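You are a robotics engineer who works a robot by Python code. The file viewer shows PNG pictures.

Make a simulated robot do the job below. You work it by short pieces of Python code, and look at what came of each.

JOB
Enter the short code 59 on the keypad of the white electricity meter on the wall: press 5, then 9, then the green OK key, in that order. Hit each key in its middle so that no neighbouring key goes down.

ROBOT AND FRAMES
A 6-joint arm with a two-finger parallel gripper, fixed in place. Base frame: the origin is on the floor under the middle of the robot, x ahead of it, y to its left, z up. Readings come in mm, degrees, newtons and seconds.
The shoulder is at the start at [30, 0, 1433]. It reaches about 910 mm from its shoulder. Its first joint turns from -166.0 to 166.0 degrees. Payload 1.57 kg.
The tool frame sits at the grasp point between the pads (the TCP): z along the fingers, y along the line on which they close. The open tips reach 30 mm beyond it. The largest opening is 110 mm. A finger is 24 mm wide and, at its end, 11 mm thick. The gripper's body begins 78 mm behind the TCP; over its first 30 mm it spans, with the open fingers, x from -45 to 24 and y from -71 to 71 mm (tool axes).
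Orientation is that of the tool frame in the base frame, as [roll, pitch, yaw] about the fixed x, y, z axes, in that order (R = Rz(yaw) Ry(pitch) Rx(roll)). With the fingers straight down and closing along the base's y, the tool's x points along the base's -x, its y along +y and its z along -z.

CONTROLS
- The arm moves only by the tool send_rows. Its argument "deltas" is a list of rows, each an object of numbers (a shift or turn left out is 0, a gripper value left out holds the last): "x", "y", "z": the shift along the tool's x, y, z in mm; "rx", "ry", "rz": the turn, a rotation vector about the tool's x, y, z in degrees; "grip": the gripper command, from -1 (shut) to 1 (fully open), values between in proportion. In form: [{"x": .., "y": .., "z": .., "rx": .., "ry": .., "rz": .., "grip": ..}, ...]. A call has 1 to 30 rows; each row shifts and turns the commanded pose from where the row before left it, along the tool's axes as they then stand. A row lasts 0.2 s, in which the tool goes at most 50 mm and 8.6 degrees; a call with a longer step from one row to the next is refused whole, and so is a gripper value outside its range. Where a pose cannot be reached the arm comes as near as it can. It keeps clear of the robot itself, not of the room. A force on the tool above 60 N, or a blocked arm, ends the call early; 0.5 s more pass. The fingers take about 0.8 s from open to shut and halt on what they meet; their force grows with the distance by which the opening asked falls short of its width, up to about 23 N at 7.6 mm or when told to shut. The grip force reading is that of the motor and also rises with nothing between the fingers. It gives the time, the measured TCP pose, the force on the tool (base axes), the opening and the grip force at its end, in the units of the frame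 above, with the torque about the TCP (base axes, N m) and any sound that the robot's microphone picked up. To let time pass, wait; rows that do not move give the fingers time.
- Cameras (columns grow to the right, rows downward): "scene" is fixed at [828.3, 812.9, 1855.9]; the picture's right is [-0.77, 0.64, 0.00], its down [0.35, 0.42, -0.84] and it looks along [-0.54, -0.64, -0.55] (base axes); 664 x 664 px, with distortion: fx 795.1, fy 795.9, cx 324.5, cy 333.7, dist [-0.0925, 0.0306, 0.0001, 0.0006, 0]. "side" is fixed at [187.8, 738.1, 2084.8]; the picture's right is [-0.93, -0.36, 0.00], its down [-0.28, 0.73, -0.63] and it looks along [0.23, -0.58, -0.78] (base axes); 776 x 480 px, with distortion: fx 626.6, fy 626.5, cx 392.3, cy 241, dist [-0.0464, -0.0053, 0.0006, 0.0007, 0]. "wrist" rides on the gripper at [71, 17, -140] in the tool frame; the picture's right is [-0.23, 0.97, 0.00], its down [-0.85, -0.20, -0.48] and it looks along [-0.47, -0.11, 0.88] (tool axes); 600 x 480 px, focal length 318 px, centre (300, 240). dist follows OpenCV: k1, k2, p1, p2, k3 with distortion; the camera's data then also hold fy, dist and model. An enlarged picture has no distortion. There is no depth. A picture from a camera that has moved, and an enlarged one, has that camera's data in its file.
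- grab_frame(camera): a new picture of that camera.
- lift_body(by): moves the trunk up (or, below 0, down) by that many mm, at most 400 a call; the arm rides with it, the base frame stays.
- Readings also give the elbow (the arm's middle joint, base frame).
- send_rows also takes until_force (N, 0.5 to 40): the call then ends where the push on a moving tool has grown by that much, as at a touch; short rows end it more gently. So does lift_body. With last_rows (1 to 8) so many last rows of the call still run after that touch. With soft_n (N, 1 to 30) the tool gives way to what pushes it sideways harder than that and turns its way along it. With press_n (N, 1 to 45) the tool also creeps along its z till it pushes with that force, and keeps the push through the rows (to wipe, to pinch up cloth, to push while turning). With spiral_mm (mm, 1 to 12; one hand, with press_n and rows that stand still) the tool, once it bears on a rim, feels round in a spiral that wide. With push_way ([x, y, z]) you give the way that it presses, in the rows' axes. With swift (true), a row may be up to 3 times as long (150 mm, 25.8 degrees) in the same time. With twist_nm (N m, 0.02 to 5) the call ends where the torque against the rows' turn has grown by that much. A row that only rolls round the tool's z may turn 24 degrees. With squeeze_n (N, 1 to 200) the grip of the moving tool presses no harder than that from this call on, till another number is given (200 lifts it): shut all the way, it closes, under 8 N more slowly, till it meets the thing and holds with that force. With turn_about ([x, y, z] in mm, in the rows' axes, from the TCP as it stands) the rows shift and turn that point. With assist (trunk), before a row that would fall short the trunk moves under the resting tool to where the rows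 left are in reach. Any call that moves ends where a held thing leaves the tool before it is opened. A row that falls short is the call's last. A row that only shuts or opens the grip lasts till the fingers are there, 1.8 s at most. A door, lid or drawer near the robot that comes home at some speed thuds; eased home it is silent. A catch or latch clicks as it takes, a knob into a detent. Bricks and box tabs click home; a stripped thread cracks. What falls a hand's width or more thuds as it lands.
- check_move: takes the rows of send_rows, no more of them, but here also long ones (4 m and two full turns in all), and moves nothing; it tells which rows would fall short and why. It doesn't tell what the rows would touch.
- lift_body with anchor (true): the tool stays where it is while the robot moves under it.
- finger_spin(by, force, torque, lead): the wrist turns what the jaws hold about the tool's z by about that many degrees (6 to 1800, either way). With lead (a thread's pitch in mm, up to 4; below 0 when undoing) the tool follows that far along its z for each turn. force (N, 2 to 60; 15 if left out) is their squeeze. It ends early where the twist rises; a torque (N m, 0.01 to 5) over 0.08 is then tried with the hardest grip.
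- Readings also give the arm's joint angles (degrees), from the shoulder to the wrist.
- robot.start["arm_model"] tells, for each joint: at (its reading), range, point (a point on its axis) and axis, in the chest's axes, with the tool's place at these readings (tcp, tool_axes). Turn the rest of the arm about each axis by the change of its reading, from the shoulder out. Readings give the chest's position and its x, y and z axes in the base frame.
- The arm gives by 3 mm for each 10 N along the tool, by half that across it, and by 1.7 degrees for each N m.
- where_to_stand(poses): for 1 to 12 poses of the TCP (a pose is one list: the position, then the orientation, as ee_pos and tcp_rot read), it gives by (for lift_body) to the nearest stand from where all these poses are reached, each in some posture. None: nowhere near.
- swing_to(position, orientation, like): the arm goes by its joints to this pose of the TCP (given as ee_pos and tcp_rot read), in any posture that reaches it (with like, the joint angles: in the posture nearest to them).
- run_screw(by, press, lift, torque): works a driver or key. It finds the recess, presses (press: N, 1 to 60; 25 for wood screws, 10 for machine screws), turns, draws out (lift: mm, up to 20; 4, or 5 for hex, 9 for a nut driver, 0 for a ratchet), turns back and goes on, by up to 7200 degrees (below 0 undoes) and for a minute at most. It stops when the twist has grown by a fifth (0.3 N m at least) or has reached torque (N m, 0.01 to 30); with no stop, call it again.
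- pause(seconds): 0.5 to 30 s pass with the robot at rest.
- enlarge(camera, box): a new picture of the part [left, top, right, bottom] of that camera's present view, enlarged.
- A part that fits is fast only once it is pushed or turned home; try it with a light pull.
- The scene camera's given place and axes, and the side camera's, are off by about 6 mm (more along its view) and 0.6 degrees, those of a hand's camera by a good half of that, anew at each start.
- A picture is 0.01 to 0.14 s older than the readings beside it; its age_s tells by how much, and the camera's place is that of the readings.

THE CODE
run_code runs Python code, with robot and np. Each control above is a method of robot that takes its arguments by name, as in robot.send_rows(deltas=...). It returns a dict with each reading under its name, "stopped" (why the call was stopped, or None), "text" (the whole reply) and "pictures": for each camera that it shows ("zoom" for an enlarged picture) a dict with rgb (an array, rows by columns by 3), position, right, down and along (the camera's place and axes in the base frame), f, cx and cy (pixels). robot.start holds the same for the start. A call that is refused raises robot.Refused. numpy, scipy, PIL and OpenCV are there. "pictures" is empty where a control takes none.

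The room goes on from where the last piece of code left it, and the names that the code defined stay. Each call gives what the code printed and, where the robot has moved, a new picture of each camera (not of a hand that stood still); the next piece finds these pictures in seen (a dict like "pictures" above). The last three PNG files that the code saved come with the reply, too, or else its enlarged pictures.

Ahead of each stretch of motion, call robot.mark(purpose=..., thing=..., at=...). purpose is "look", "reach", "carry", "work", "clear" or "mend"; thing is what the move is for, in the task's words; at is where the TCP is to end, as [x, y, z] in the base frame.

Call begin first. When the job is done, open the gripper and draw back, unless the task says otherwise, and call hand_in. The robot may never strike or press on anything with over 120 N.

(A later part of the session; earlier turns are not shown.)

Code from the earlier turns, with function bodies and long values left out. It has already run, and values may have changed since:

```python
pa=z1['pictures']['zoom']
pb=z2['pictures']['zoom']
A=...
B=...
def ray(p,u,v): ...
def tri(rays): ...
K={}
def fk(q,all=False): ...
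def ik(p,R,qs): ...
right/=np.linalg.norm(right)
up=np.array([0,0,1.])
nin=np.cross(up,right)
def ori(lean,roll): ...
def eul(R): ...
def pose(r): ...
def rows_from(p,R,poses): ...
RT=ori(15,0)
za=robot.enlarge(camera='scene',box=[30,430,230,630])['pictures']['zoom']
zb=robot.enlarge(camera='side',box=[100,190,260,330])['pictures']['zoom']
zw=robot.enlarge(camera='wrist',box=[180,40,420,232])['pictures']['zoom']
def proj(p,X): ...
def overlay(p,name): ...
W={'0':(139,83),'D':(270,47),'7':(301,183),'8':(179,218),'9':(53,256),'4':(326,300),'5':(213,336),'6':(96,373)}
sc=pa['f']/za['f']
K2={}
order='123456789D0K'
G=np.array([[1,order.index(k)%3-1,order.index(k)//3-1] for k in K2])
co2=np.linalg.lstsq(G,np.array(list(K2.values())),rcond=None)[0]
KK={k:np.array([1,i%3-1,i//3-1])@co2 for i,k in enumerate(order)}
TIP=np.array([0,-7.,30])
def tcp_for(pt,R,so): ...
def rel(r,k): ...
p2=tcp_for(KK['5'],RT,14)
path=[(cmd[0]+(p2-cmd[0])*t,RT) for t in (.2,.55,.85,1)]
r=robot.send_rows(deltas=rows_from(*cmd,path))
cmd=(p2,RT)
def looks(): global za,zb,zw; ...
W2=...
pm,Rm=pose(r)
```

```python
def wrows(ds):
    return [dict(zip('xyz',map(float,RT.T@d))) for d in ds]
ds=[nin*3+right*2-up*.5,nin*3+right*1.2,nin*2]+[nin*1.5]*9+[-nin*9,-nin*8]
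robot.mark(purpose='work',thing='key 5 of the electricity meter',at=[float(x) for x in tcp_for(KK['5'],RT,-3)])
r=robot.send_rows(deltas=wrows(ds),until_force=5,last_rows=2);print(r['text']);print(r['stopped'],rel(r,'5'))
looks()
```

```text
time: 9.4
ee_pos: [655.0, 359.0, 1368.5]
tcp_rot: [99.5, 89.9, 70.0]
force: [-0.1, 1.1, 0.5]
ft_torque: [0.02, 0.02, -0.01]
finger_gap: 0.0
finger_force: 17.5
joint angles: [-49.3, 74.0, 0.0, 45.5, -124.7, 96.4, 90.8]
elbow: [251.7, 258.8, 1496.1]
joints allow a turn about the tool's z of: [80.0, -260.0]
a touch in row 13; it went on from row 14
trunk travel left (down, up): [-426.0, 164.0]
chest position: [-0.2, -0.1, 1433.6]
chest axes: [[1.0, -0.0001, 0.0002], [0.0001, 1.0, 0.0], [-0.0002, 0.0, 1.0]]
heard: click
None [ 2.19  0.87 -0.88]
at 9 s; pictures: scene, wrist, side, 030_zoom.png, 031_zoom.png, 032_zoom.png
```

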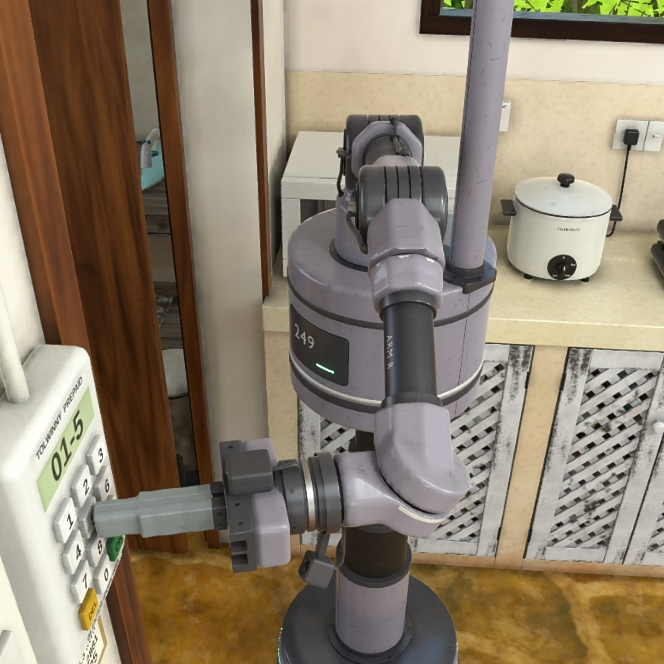

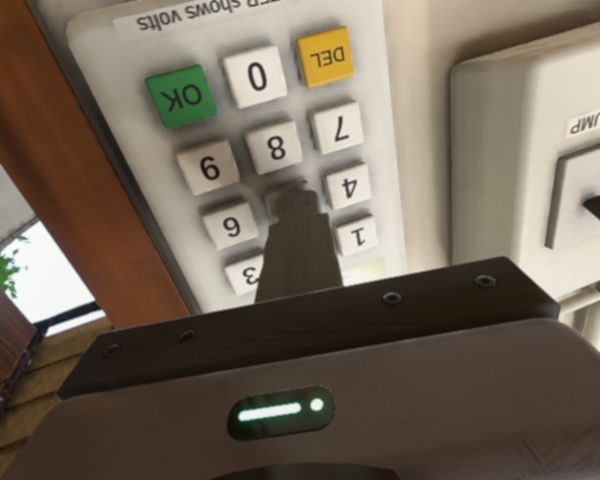

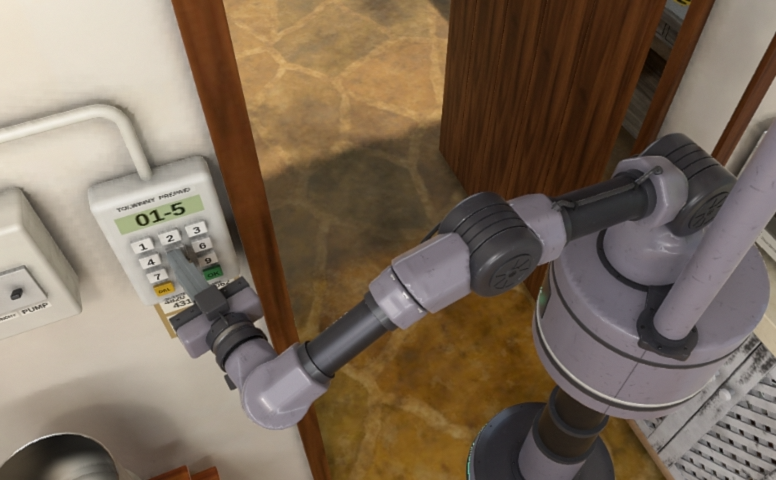

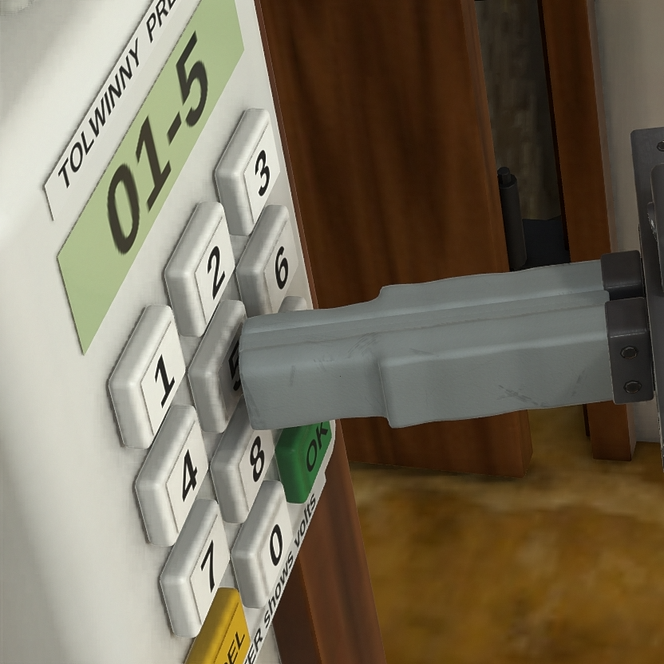

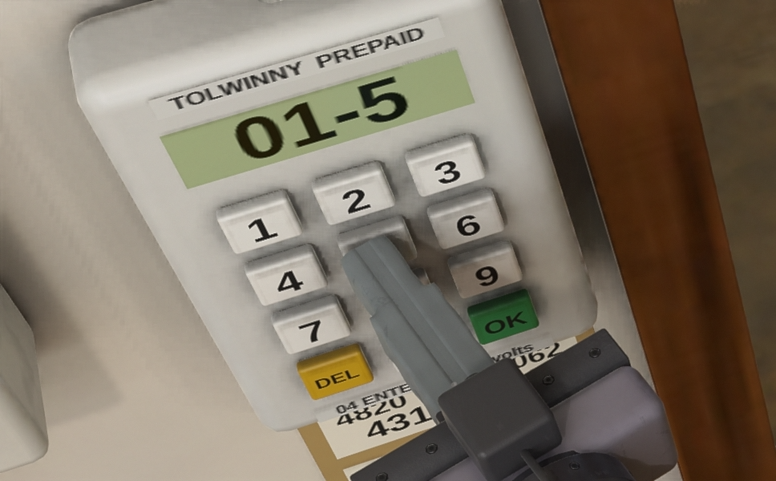

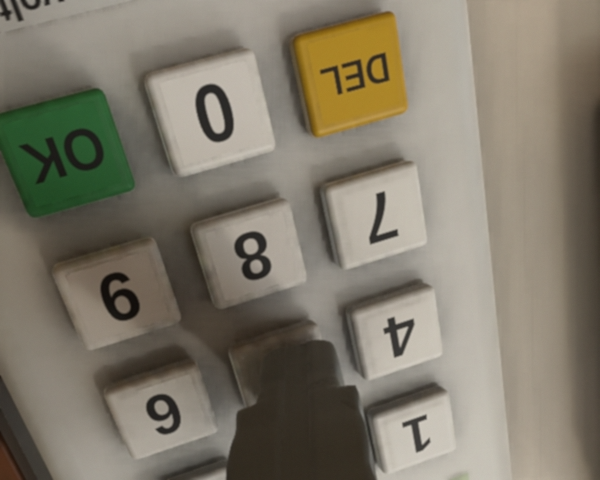

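```python
def hop(r,k,so=12):
    e=rel(r,k);goal=np.array([1.,0,-so])
    B3=np.c_[right,up,nin]
    fr=[0,.1,.35,.65,.9,1] if e[2]>-8 else [.12,.4,.7,.92,1]
    dep=[-8,-14,-16,-16,-14,-so] if e[2]>-8 else [min(e[2],-13),-15,-15,-13,-so]
    ptsl=[e]+[np.r_[e[:2]+(goal[:2]-e[:2])*f,d] for f,d in zip(fr,dep)]
    return wrows([B3@(b-a) for a,b in zip(ptsl,ptsl[1:])])
robot.mark(purpose='reach',thing='key 9 of the electricity meter',at=[float(x) for x in tcp_for(KK['9'],RT,12)])
r=robot.send_rows(deltas=hop(r,'9'));print(r['text']);print(rel(r,'9'))
looks()
```

```text
time: 11.0
ee_pos: [619.6, 341.5, 1331.1]
tcp_rot: [89.4, 89.9, 59.8]
force: [-0.5, -0.1, 0.0]
ft_torque: [-0.02, 0.0, 0.0]
finger_gap: 0.0
finger_force: 17.0
joint angles: [-50.6, 70.4, 0.0, 60.8, -127.0, 99.5, 101.2]
elbow: [238.4, 259.7, 1512.8]
joints allow a turn about the tool's z of: [70.0, -270.0]
trunk travel left (down, up): [-426.0, 164.0]
chest position: [0.1, -0.1, 1433.6]
chest axes: [[1.0, 0.0, 0.0], [0.0, 1.0, 0.0], [0.0, 0.0, 1.0]]
[  2.43  -0.95 -13.3 ]
at 11 s; pictures: scene, wrist, side, 035_zoom.png, 036_zoom.png, 037_zoom.png
```

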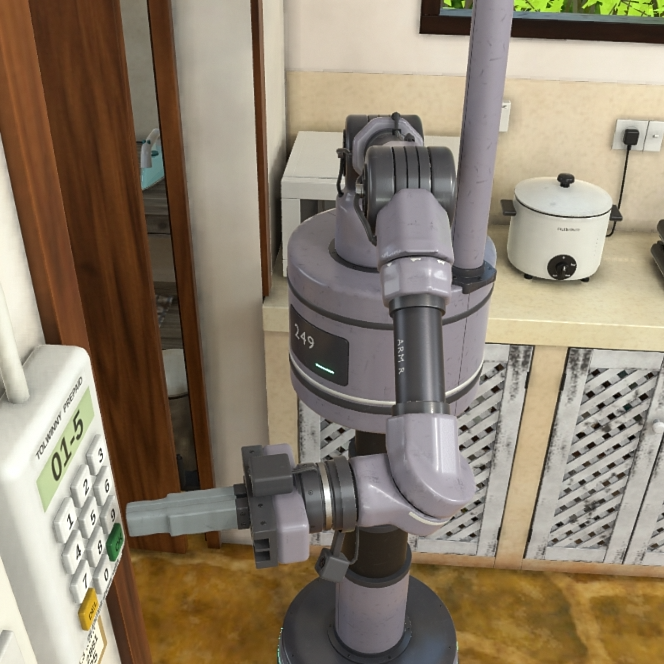

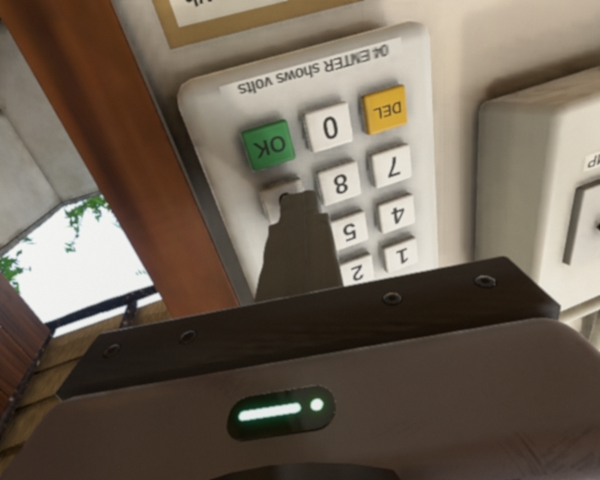

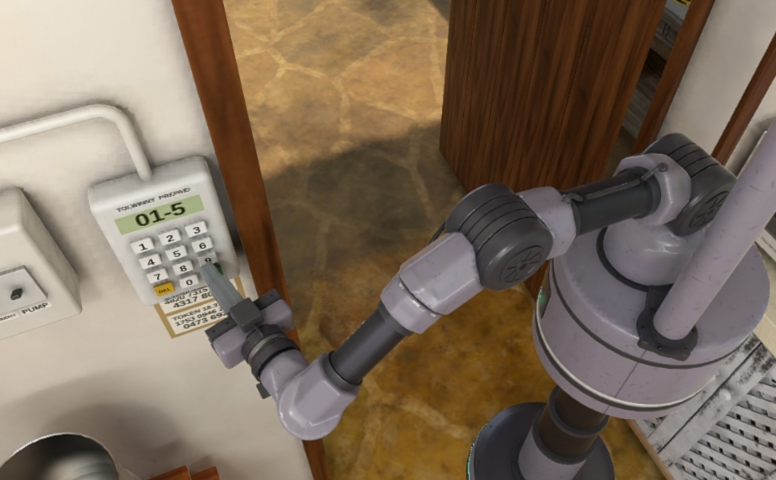

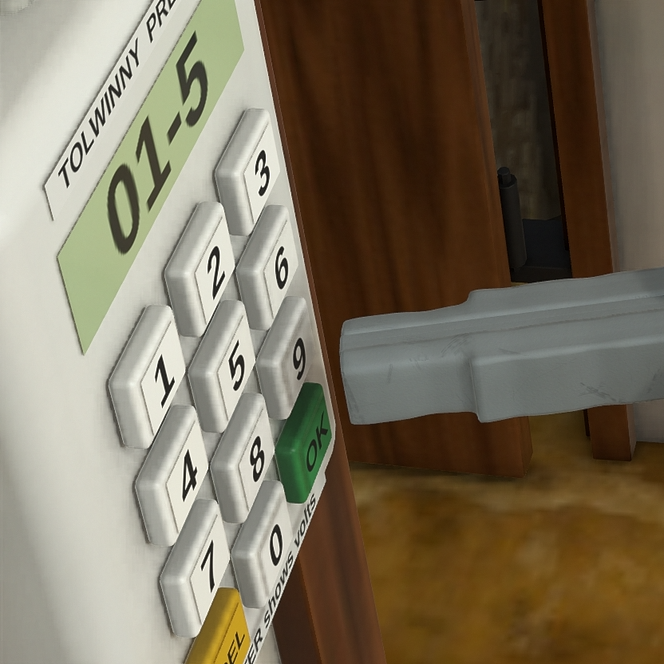

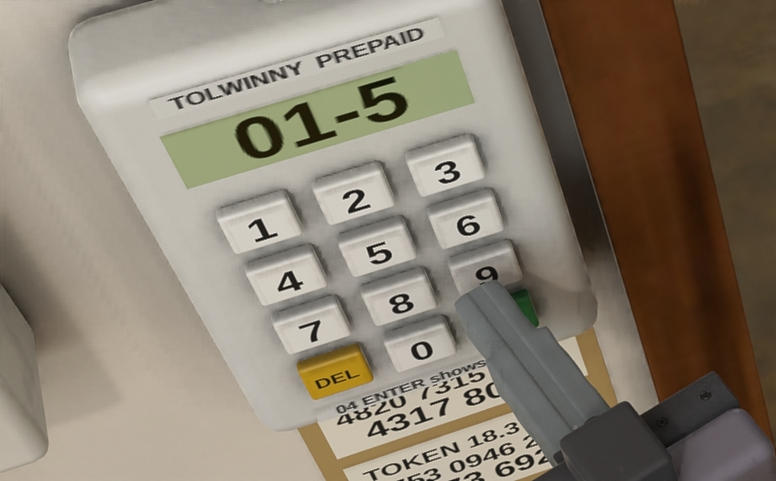

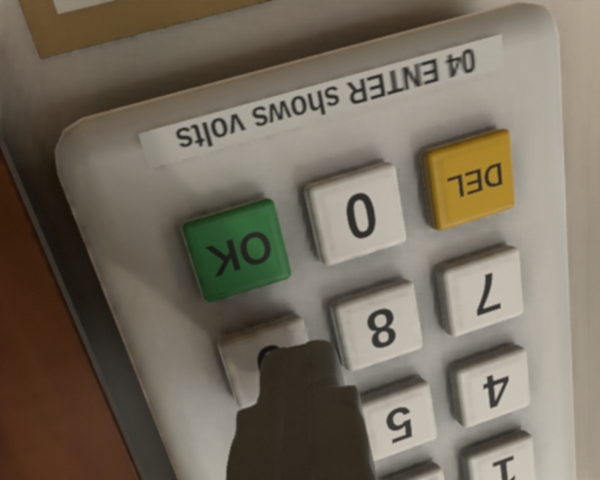

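```python
ds=[nin*4-right*.5+up*.4,nin*4-right*.3,nin*3]+[nin*1.5]*10+[-nin*10,-nin*8]
robot.mark(purpose='work',thing='key 9 of the electricity meter',at=[float(x) for x in tcp_for(KK['9'],RT,-5)])
r=robot.send_rows(deltas=wrows(ds),until_force=5,last_rows=2);print(r['text']);print(r['stopped'],rel(r,'9'))
zb=robot.enlarge(camera='side',box=[100,180,260,320])
```

```text
time: 14.6
ee_pos: [622.7, 343.1, 1332.6]
tcp_rot: [116.3, 89.9, 86.7]
force: [0.0, -0.4, 0.4]
ft_torque: [0.01, 0.01, 0.0]
finger_gap: 0.0
finger_force: 17.5
joint angles: [-50.4, 70.5, 0.0, 60.2, -126.9, 99.2, 100.8]
elbow: [244.3, 258.7, 1512.7]
joints allow a turn about the tool's z of: [70.0, -270.0]
a touch in row 12; it went on from row 14
trunk travel left (down, up): [-426.0, 164.0]
chest position: [0.1, 0.2, 1433.6]
chest axes: [[1.0, 0.0, 0.0], [0.0, 1.0, -0.0003], [0.0, 0.0003, 1.0]]
heard: click
None [ -0.88   0.52 -12.22]
at 15 s; pictures: scene, wrist, side, 040_zoom.png
```

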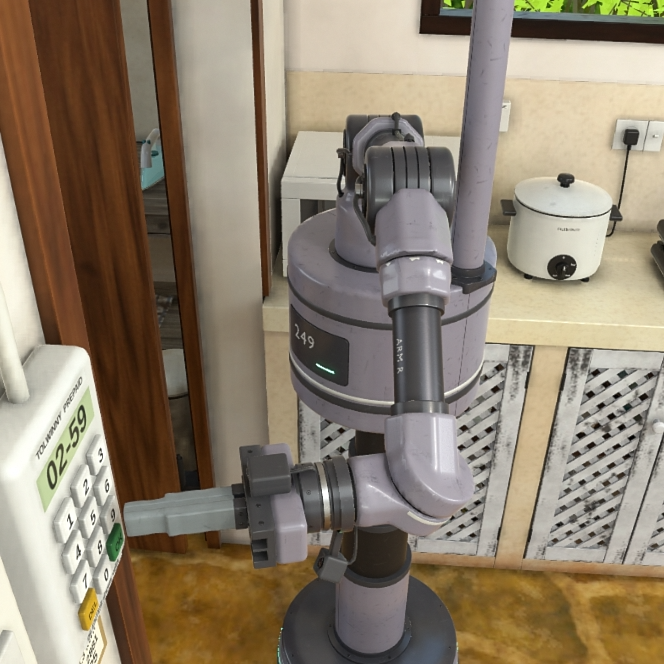

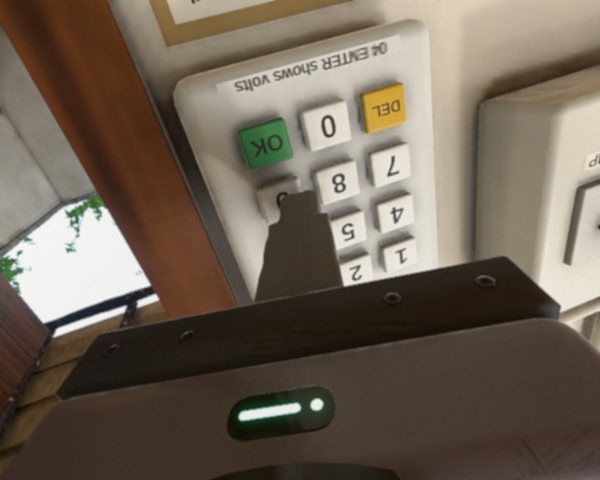

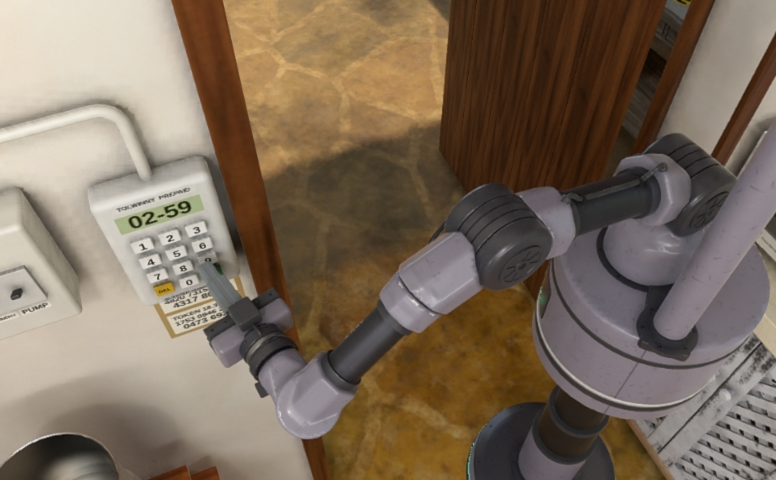

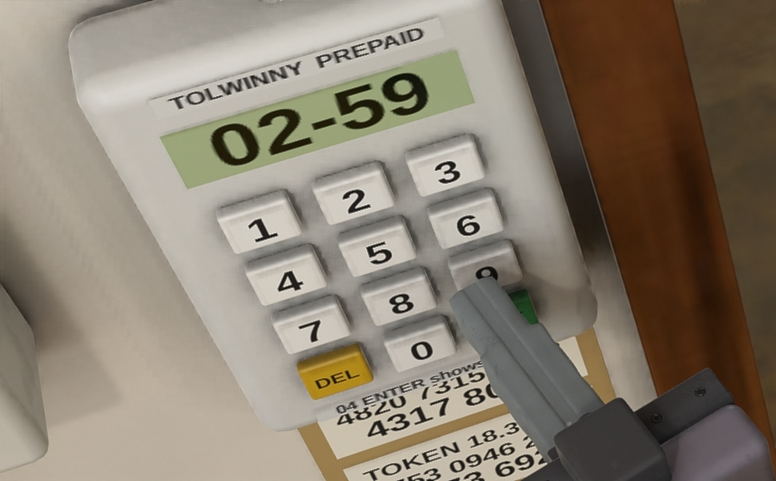

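```python
e=rel(r,'K');d=np.c_[right,up,nin]@(np.array([1,.8,-12])-e)
robot.mark(purpose='reach',thing='green OK key of the electricity meter',at=[float(x) for x in tcp_for(KK['K'],RT,12)])
r=robot.send_rows(deltas=wrows([d*.25,d*.5,d*.25]));e=rel(r,'K');print(e,r['force'])
if abs(e[0]-1)<3 and abs(e[1])<3 and -15<e[2]<-9:
    c=right*(1-e[0])*.6+up*(.5-e[1])*.6;a=(-2.3-e[2])/3
    ds=[nin*a+c*.6,nin*a+c*.4,nin*a]+[nin*1.5]*10+[-nin*10,-nin*8]
    robot.mark(purpose='work',thing='green OK key of the electricity meter',at=[float(x) for x in tcp_for(KK['K'],RT,-5)])
    r=robot.send_rows(deltas=wrows(ds),until_force=5,last_rows=2);print(r['text']);print(r['stopped'],rel(r,'K'))
zb=robot.enlarge(camera='side',box=[100,180,260,320])
```

```text
[ 1.23  0.45 -9.95] [0.0, 0.1, -1.1]
time: 19.4
ee_pos: [620.5, 341.0, 1296.3]
tcp_rot: [104.5, 89.9, 74.8]
force: [0.1, 0.7, 0.1]
ft_torque: [-0.01, -0.01, -0.03]
finger_gap: 0.0
finger_force: 17.6
joint angles: [-50.5, 75.0, 0.0, 58.0, -127.3, 99.7, 102.9]
elbow: [246.3, 261.2, 1486.4]
joints allow a turn about the tool's z of: [70.0, -270.0]
a touch in row 13; it went on from row 14
trunk travel left (down, up): [-426.0, 164.0]
chest position: [0.1, 0.1, 1433.6]
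chest axes: [[1.0, 0.0, 0.0], [0.0, 1.0, -0.0001], [0.0, 0.0001, 1.0]]
heard: click
None [  2.48  -0.18 -12.22]
at 19 s; pictures: scene, wrist, side, 044_zoom.png
```

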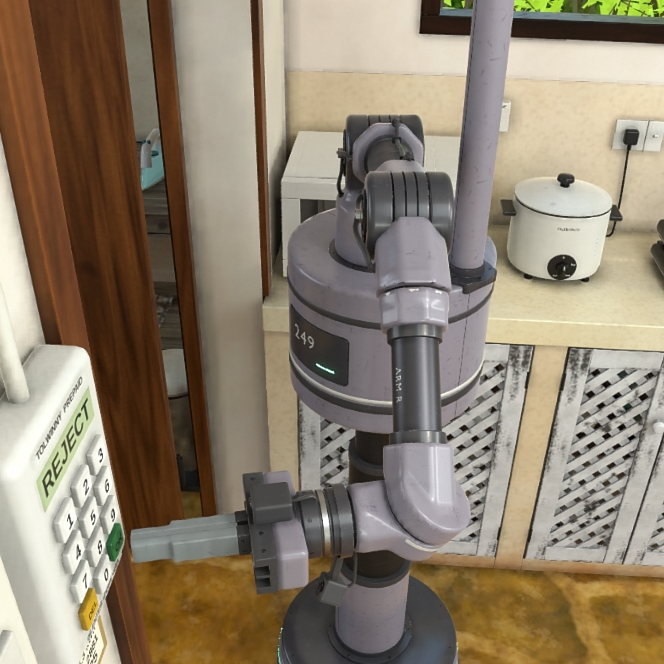

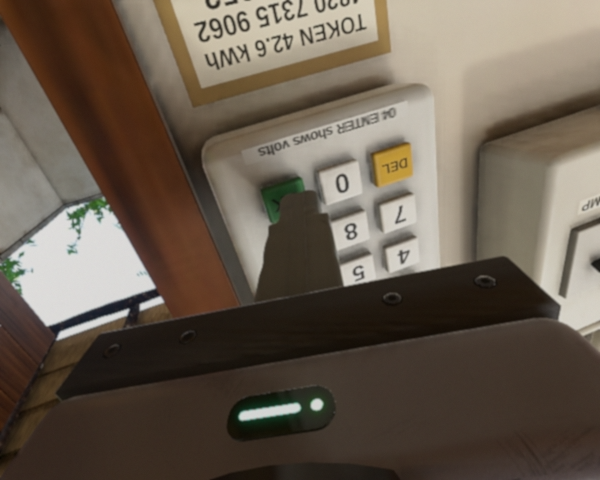

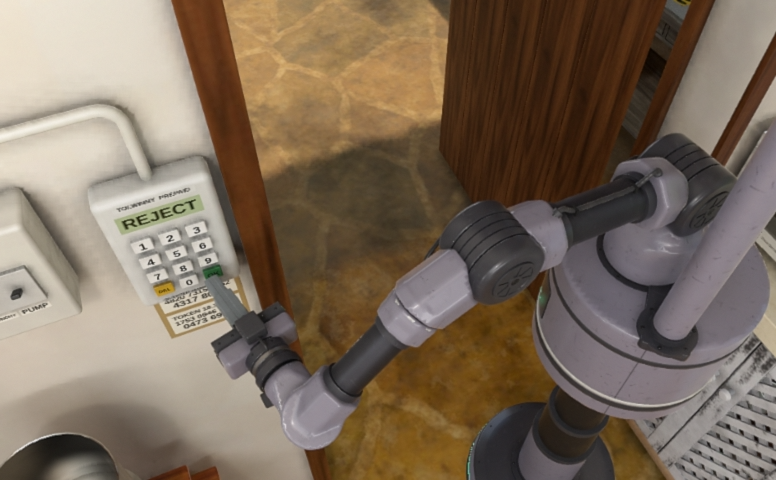

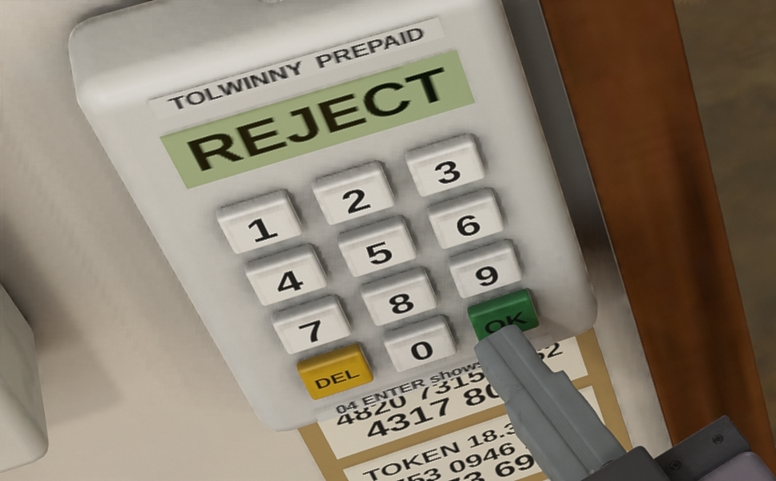

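```python
pm,Rm=pose(r)
d=-RT[:,2]*130
rows=wrows([d*f for f in (.1,.2,.24,.22,.16,.08)])
for rw,g in zip(rows,(-1,-1,-.5,.1,.7,1)): rw['grip']=g
t=robot.check_move(deltas=rows)['text'];print(t)
if 'every row' in t:
    robot.mark(purpose='clear',thing='keypad of the electricity meter',at=[float(x) for x in pm+d])
    r=robot.send_rows(deltas=rows);print(r['text'])
zb=robot.enlarge(camera='side',box=[90,170,270,345])
```

```text
every row is in reach
time: 21.0
ee_pos: [508.1, 403.4, 1297.0]
tcp_rot: [-162.2, 89.8, 168.3]
force: [1.0, 0.0, 0.7]
ft_torque: [0.02, 0.01, -0.02]
finger_gap: 110.0
finger_force: 0.0
joint angles: [-63.0, 73.1, 0.0, 62.4, -124.6, 111.8, 99.1]
elbow: [183.0, 303.0, 1496.5]
joints allow a turn about the tool's z of: [70.0, -270.0]
trunk travel left (down, up): [-426.0, 164.0]
chest position: [0.2, 0.1, 1433.6]
chest axes: [[1.0, 0.0, -0.0001], [0.0, 1.0, -0.0001], [0.0001, 0.0001, 1.0]]
at 21 s; pictures: scene, wrist, side, 048_zoom.png
```

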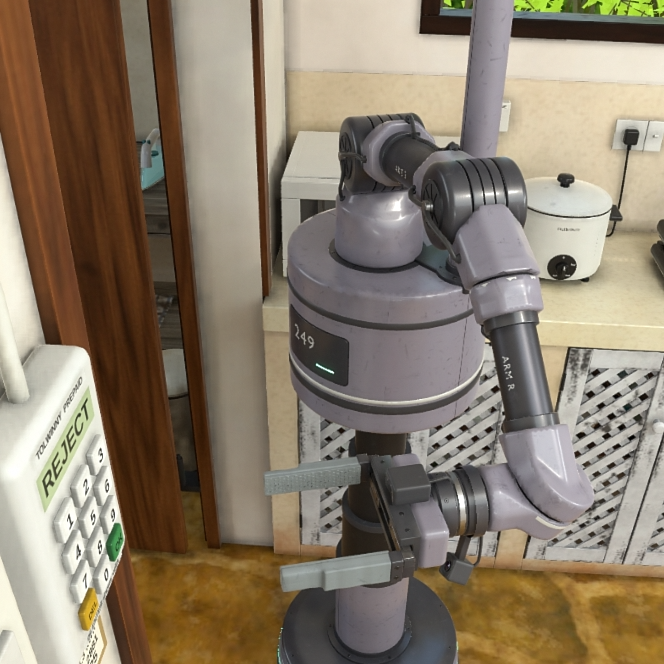

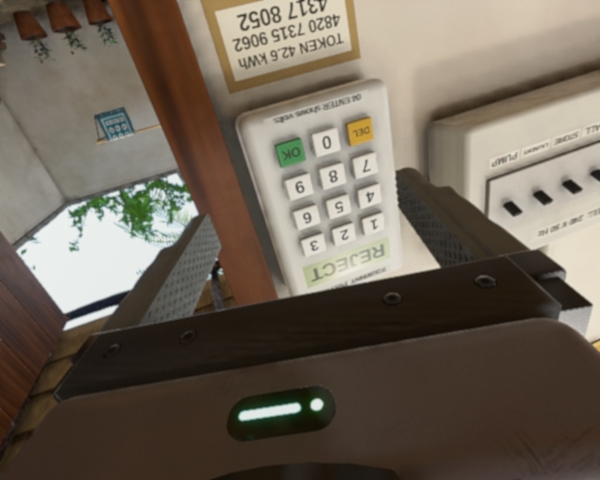

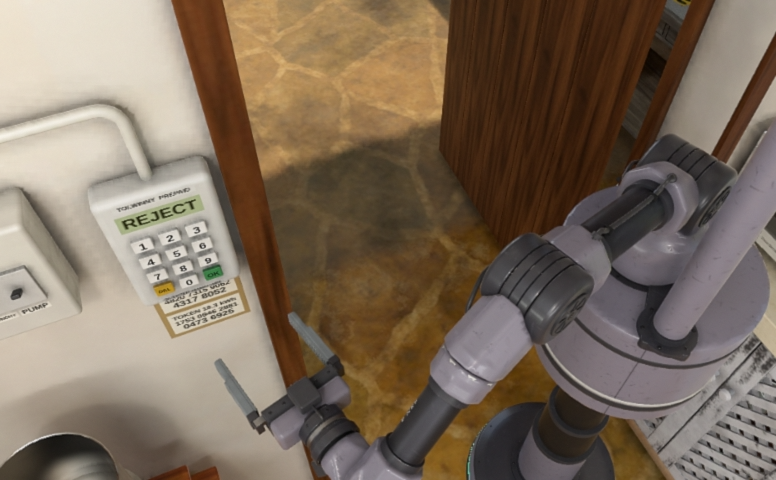

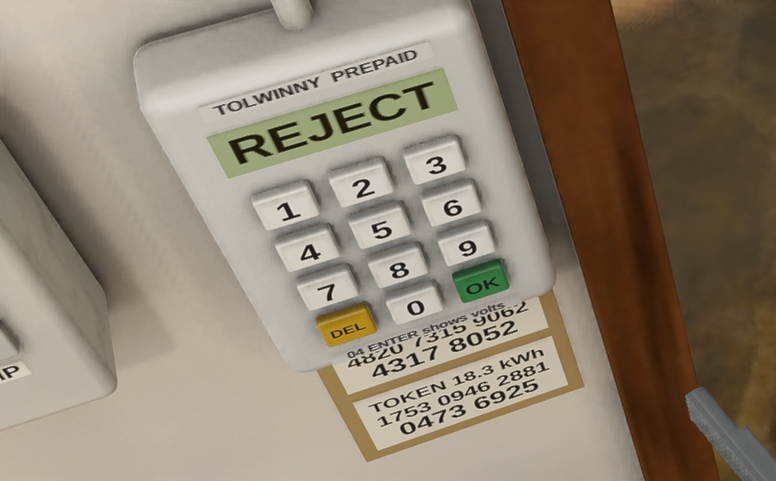

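Request:
hand_in()

```text
Handed in.
```

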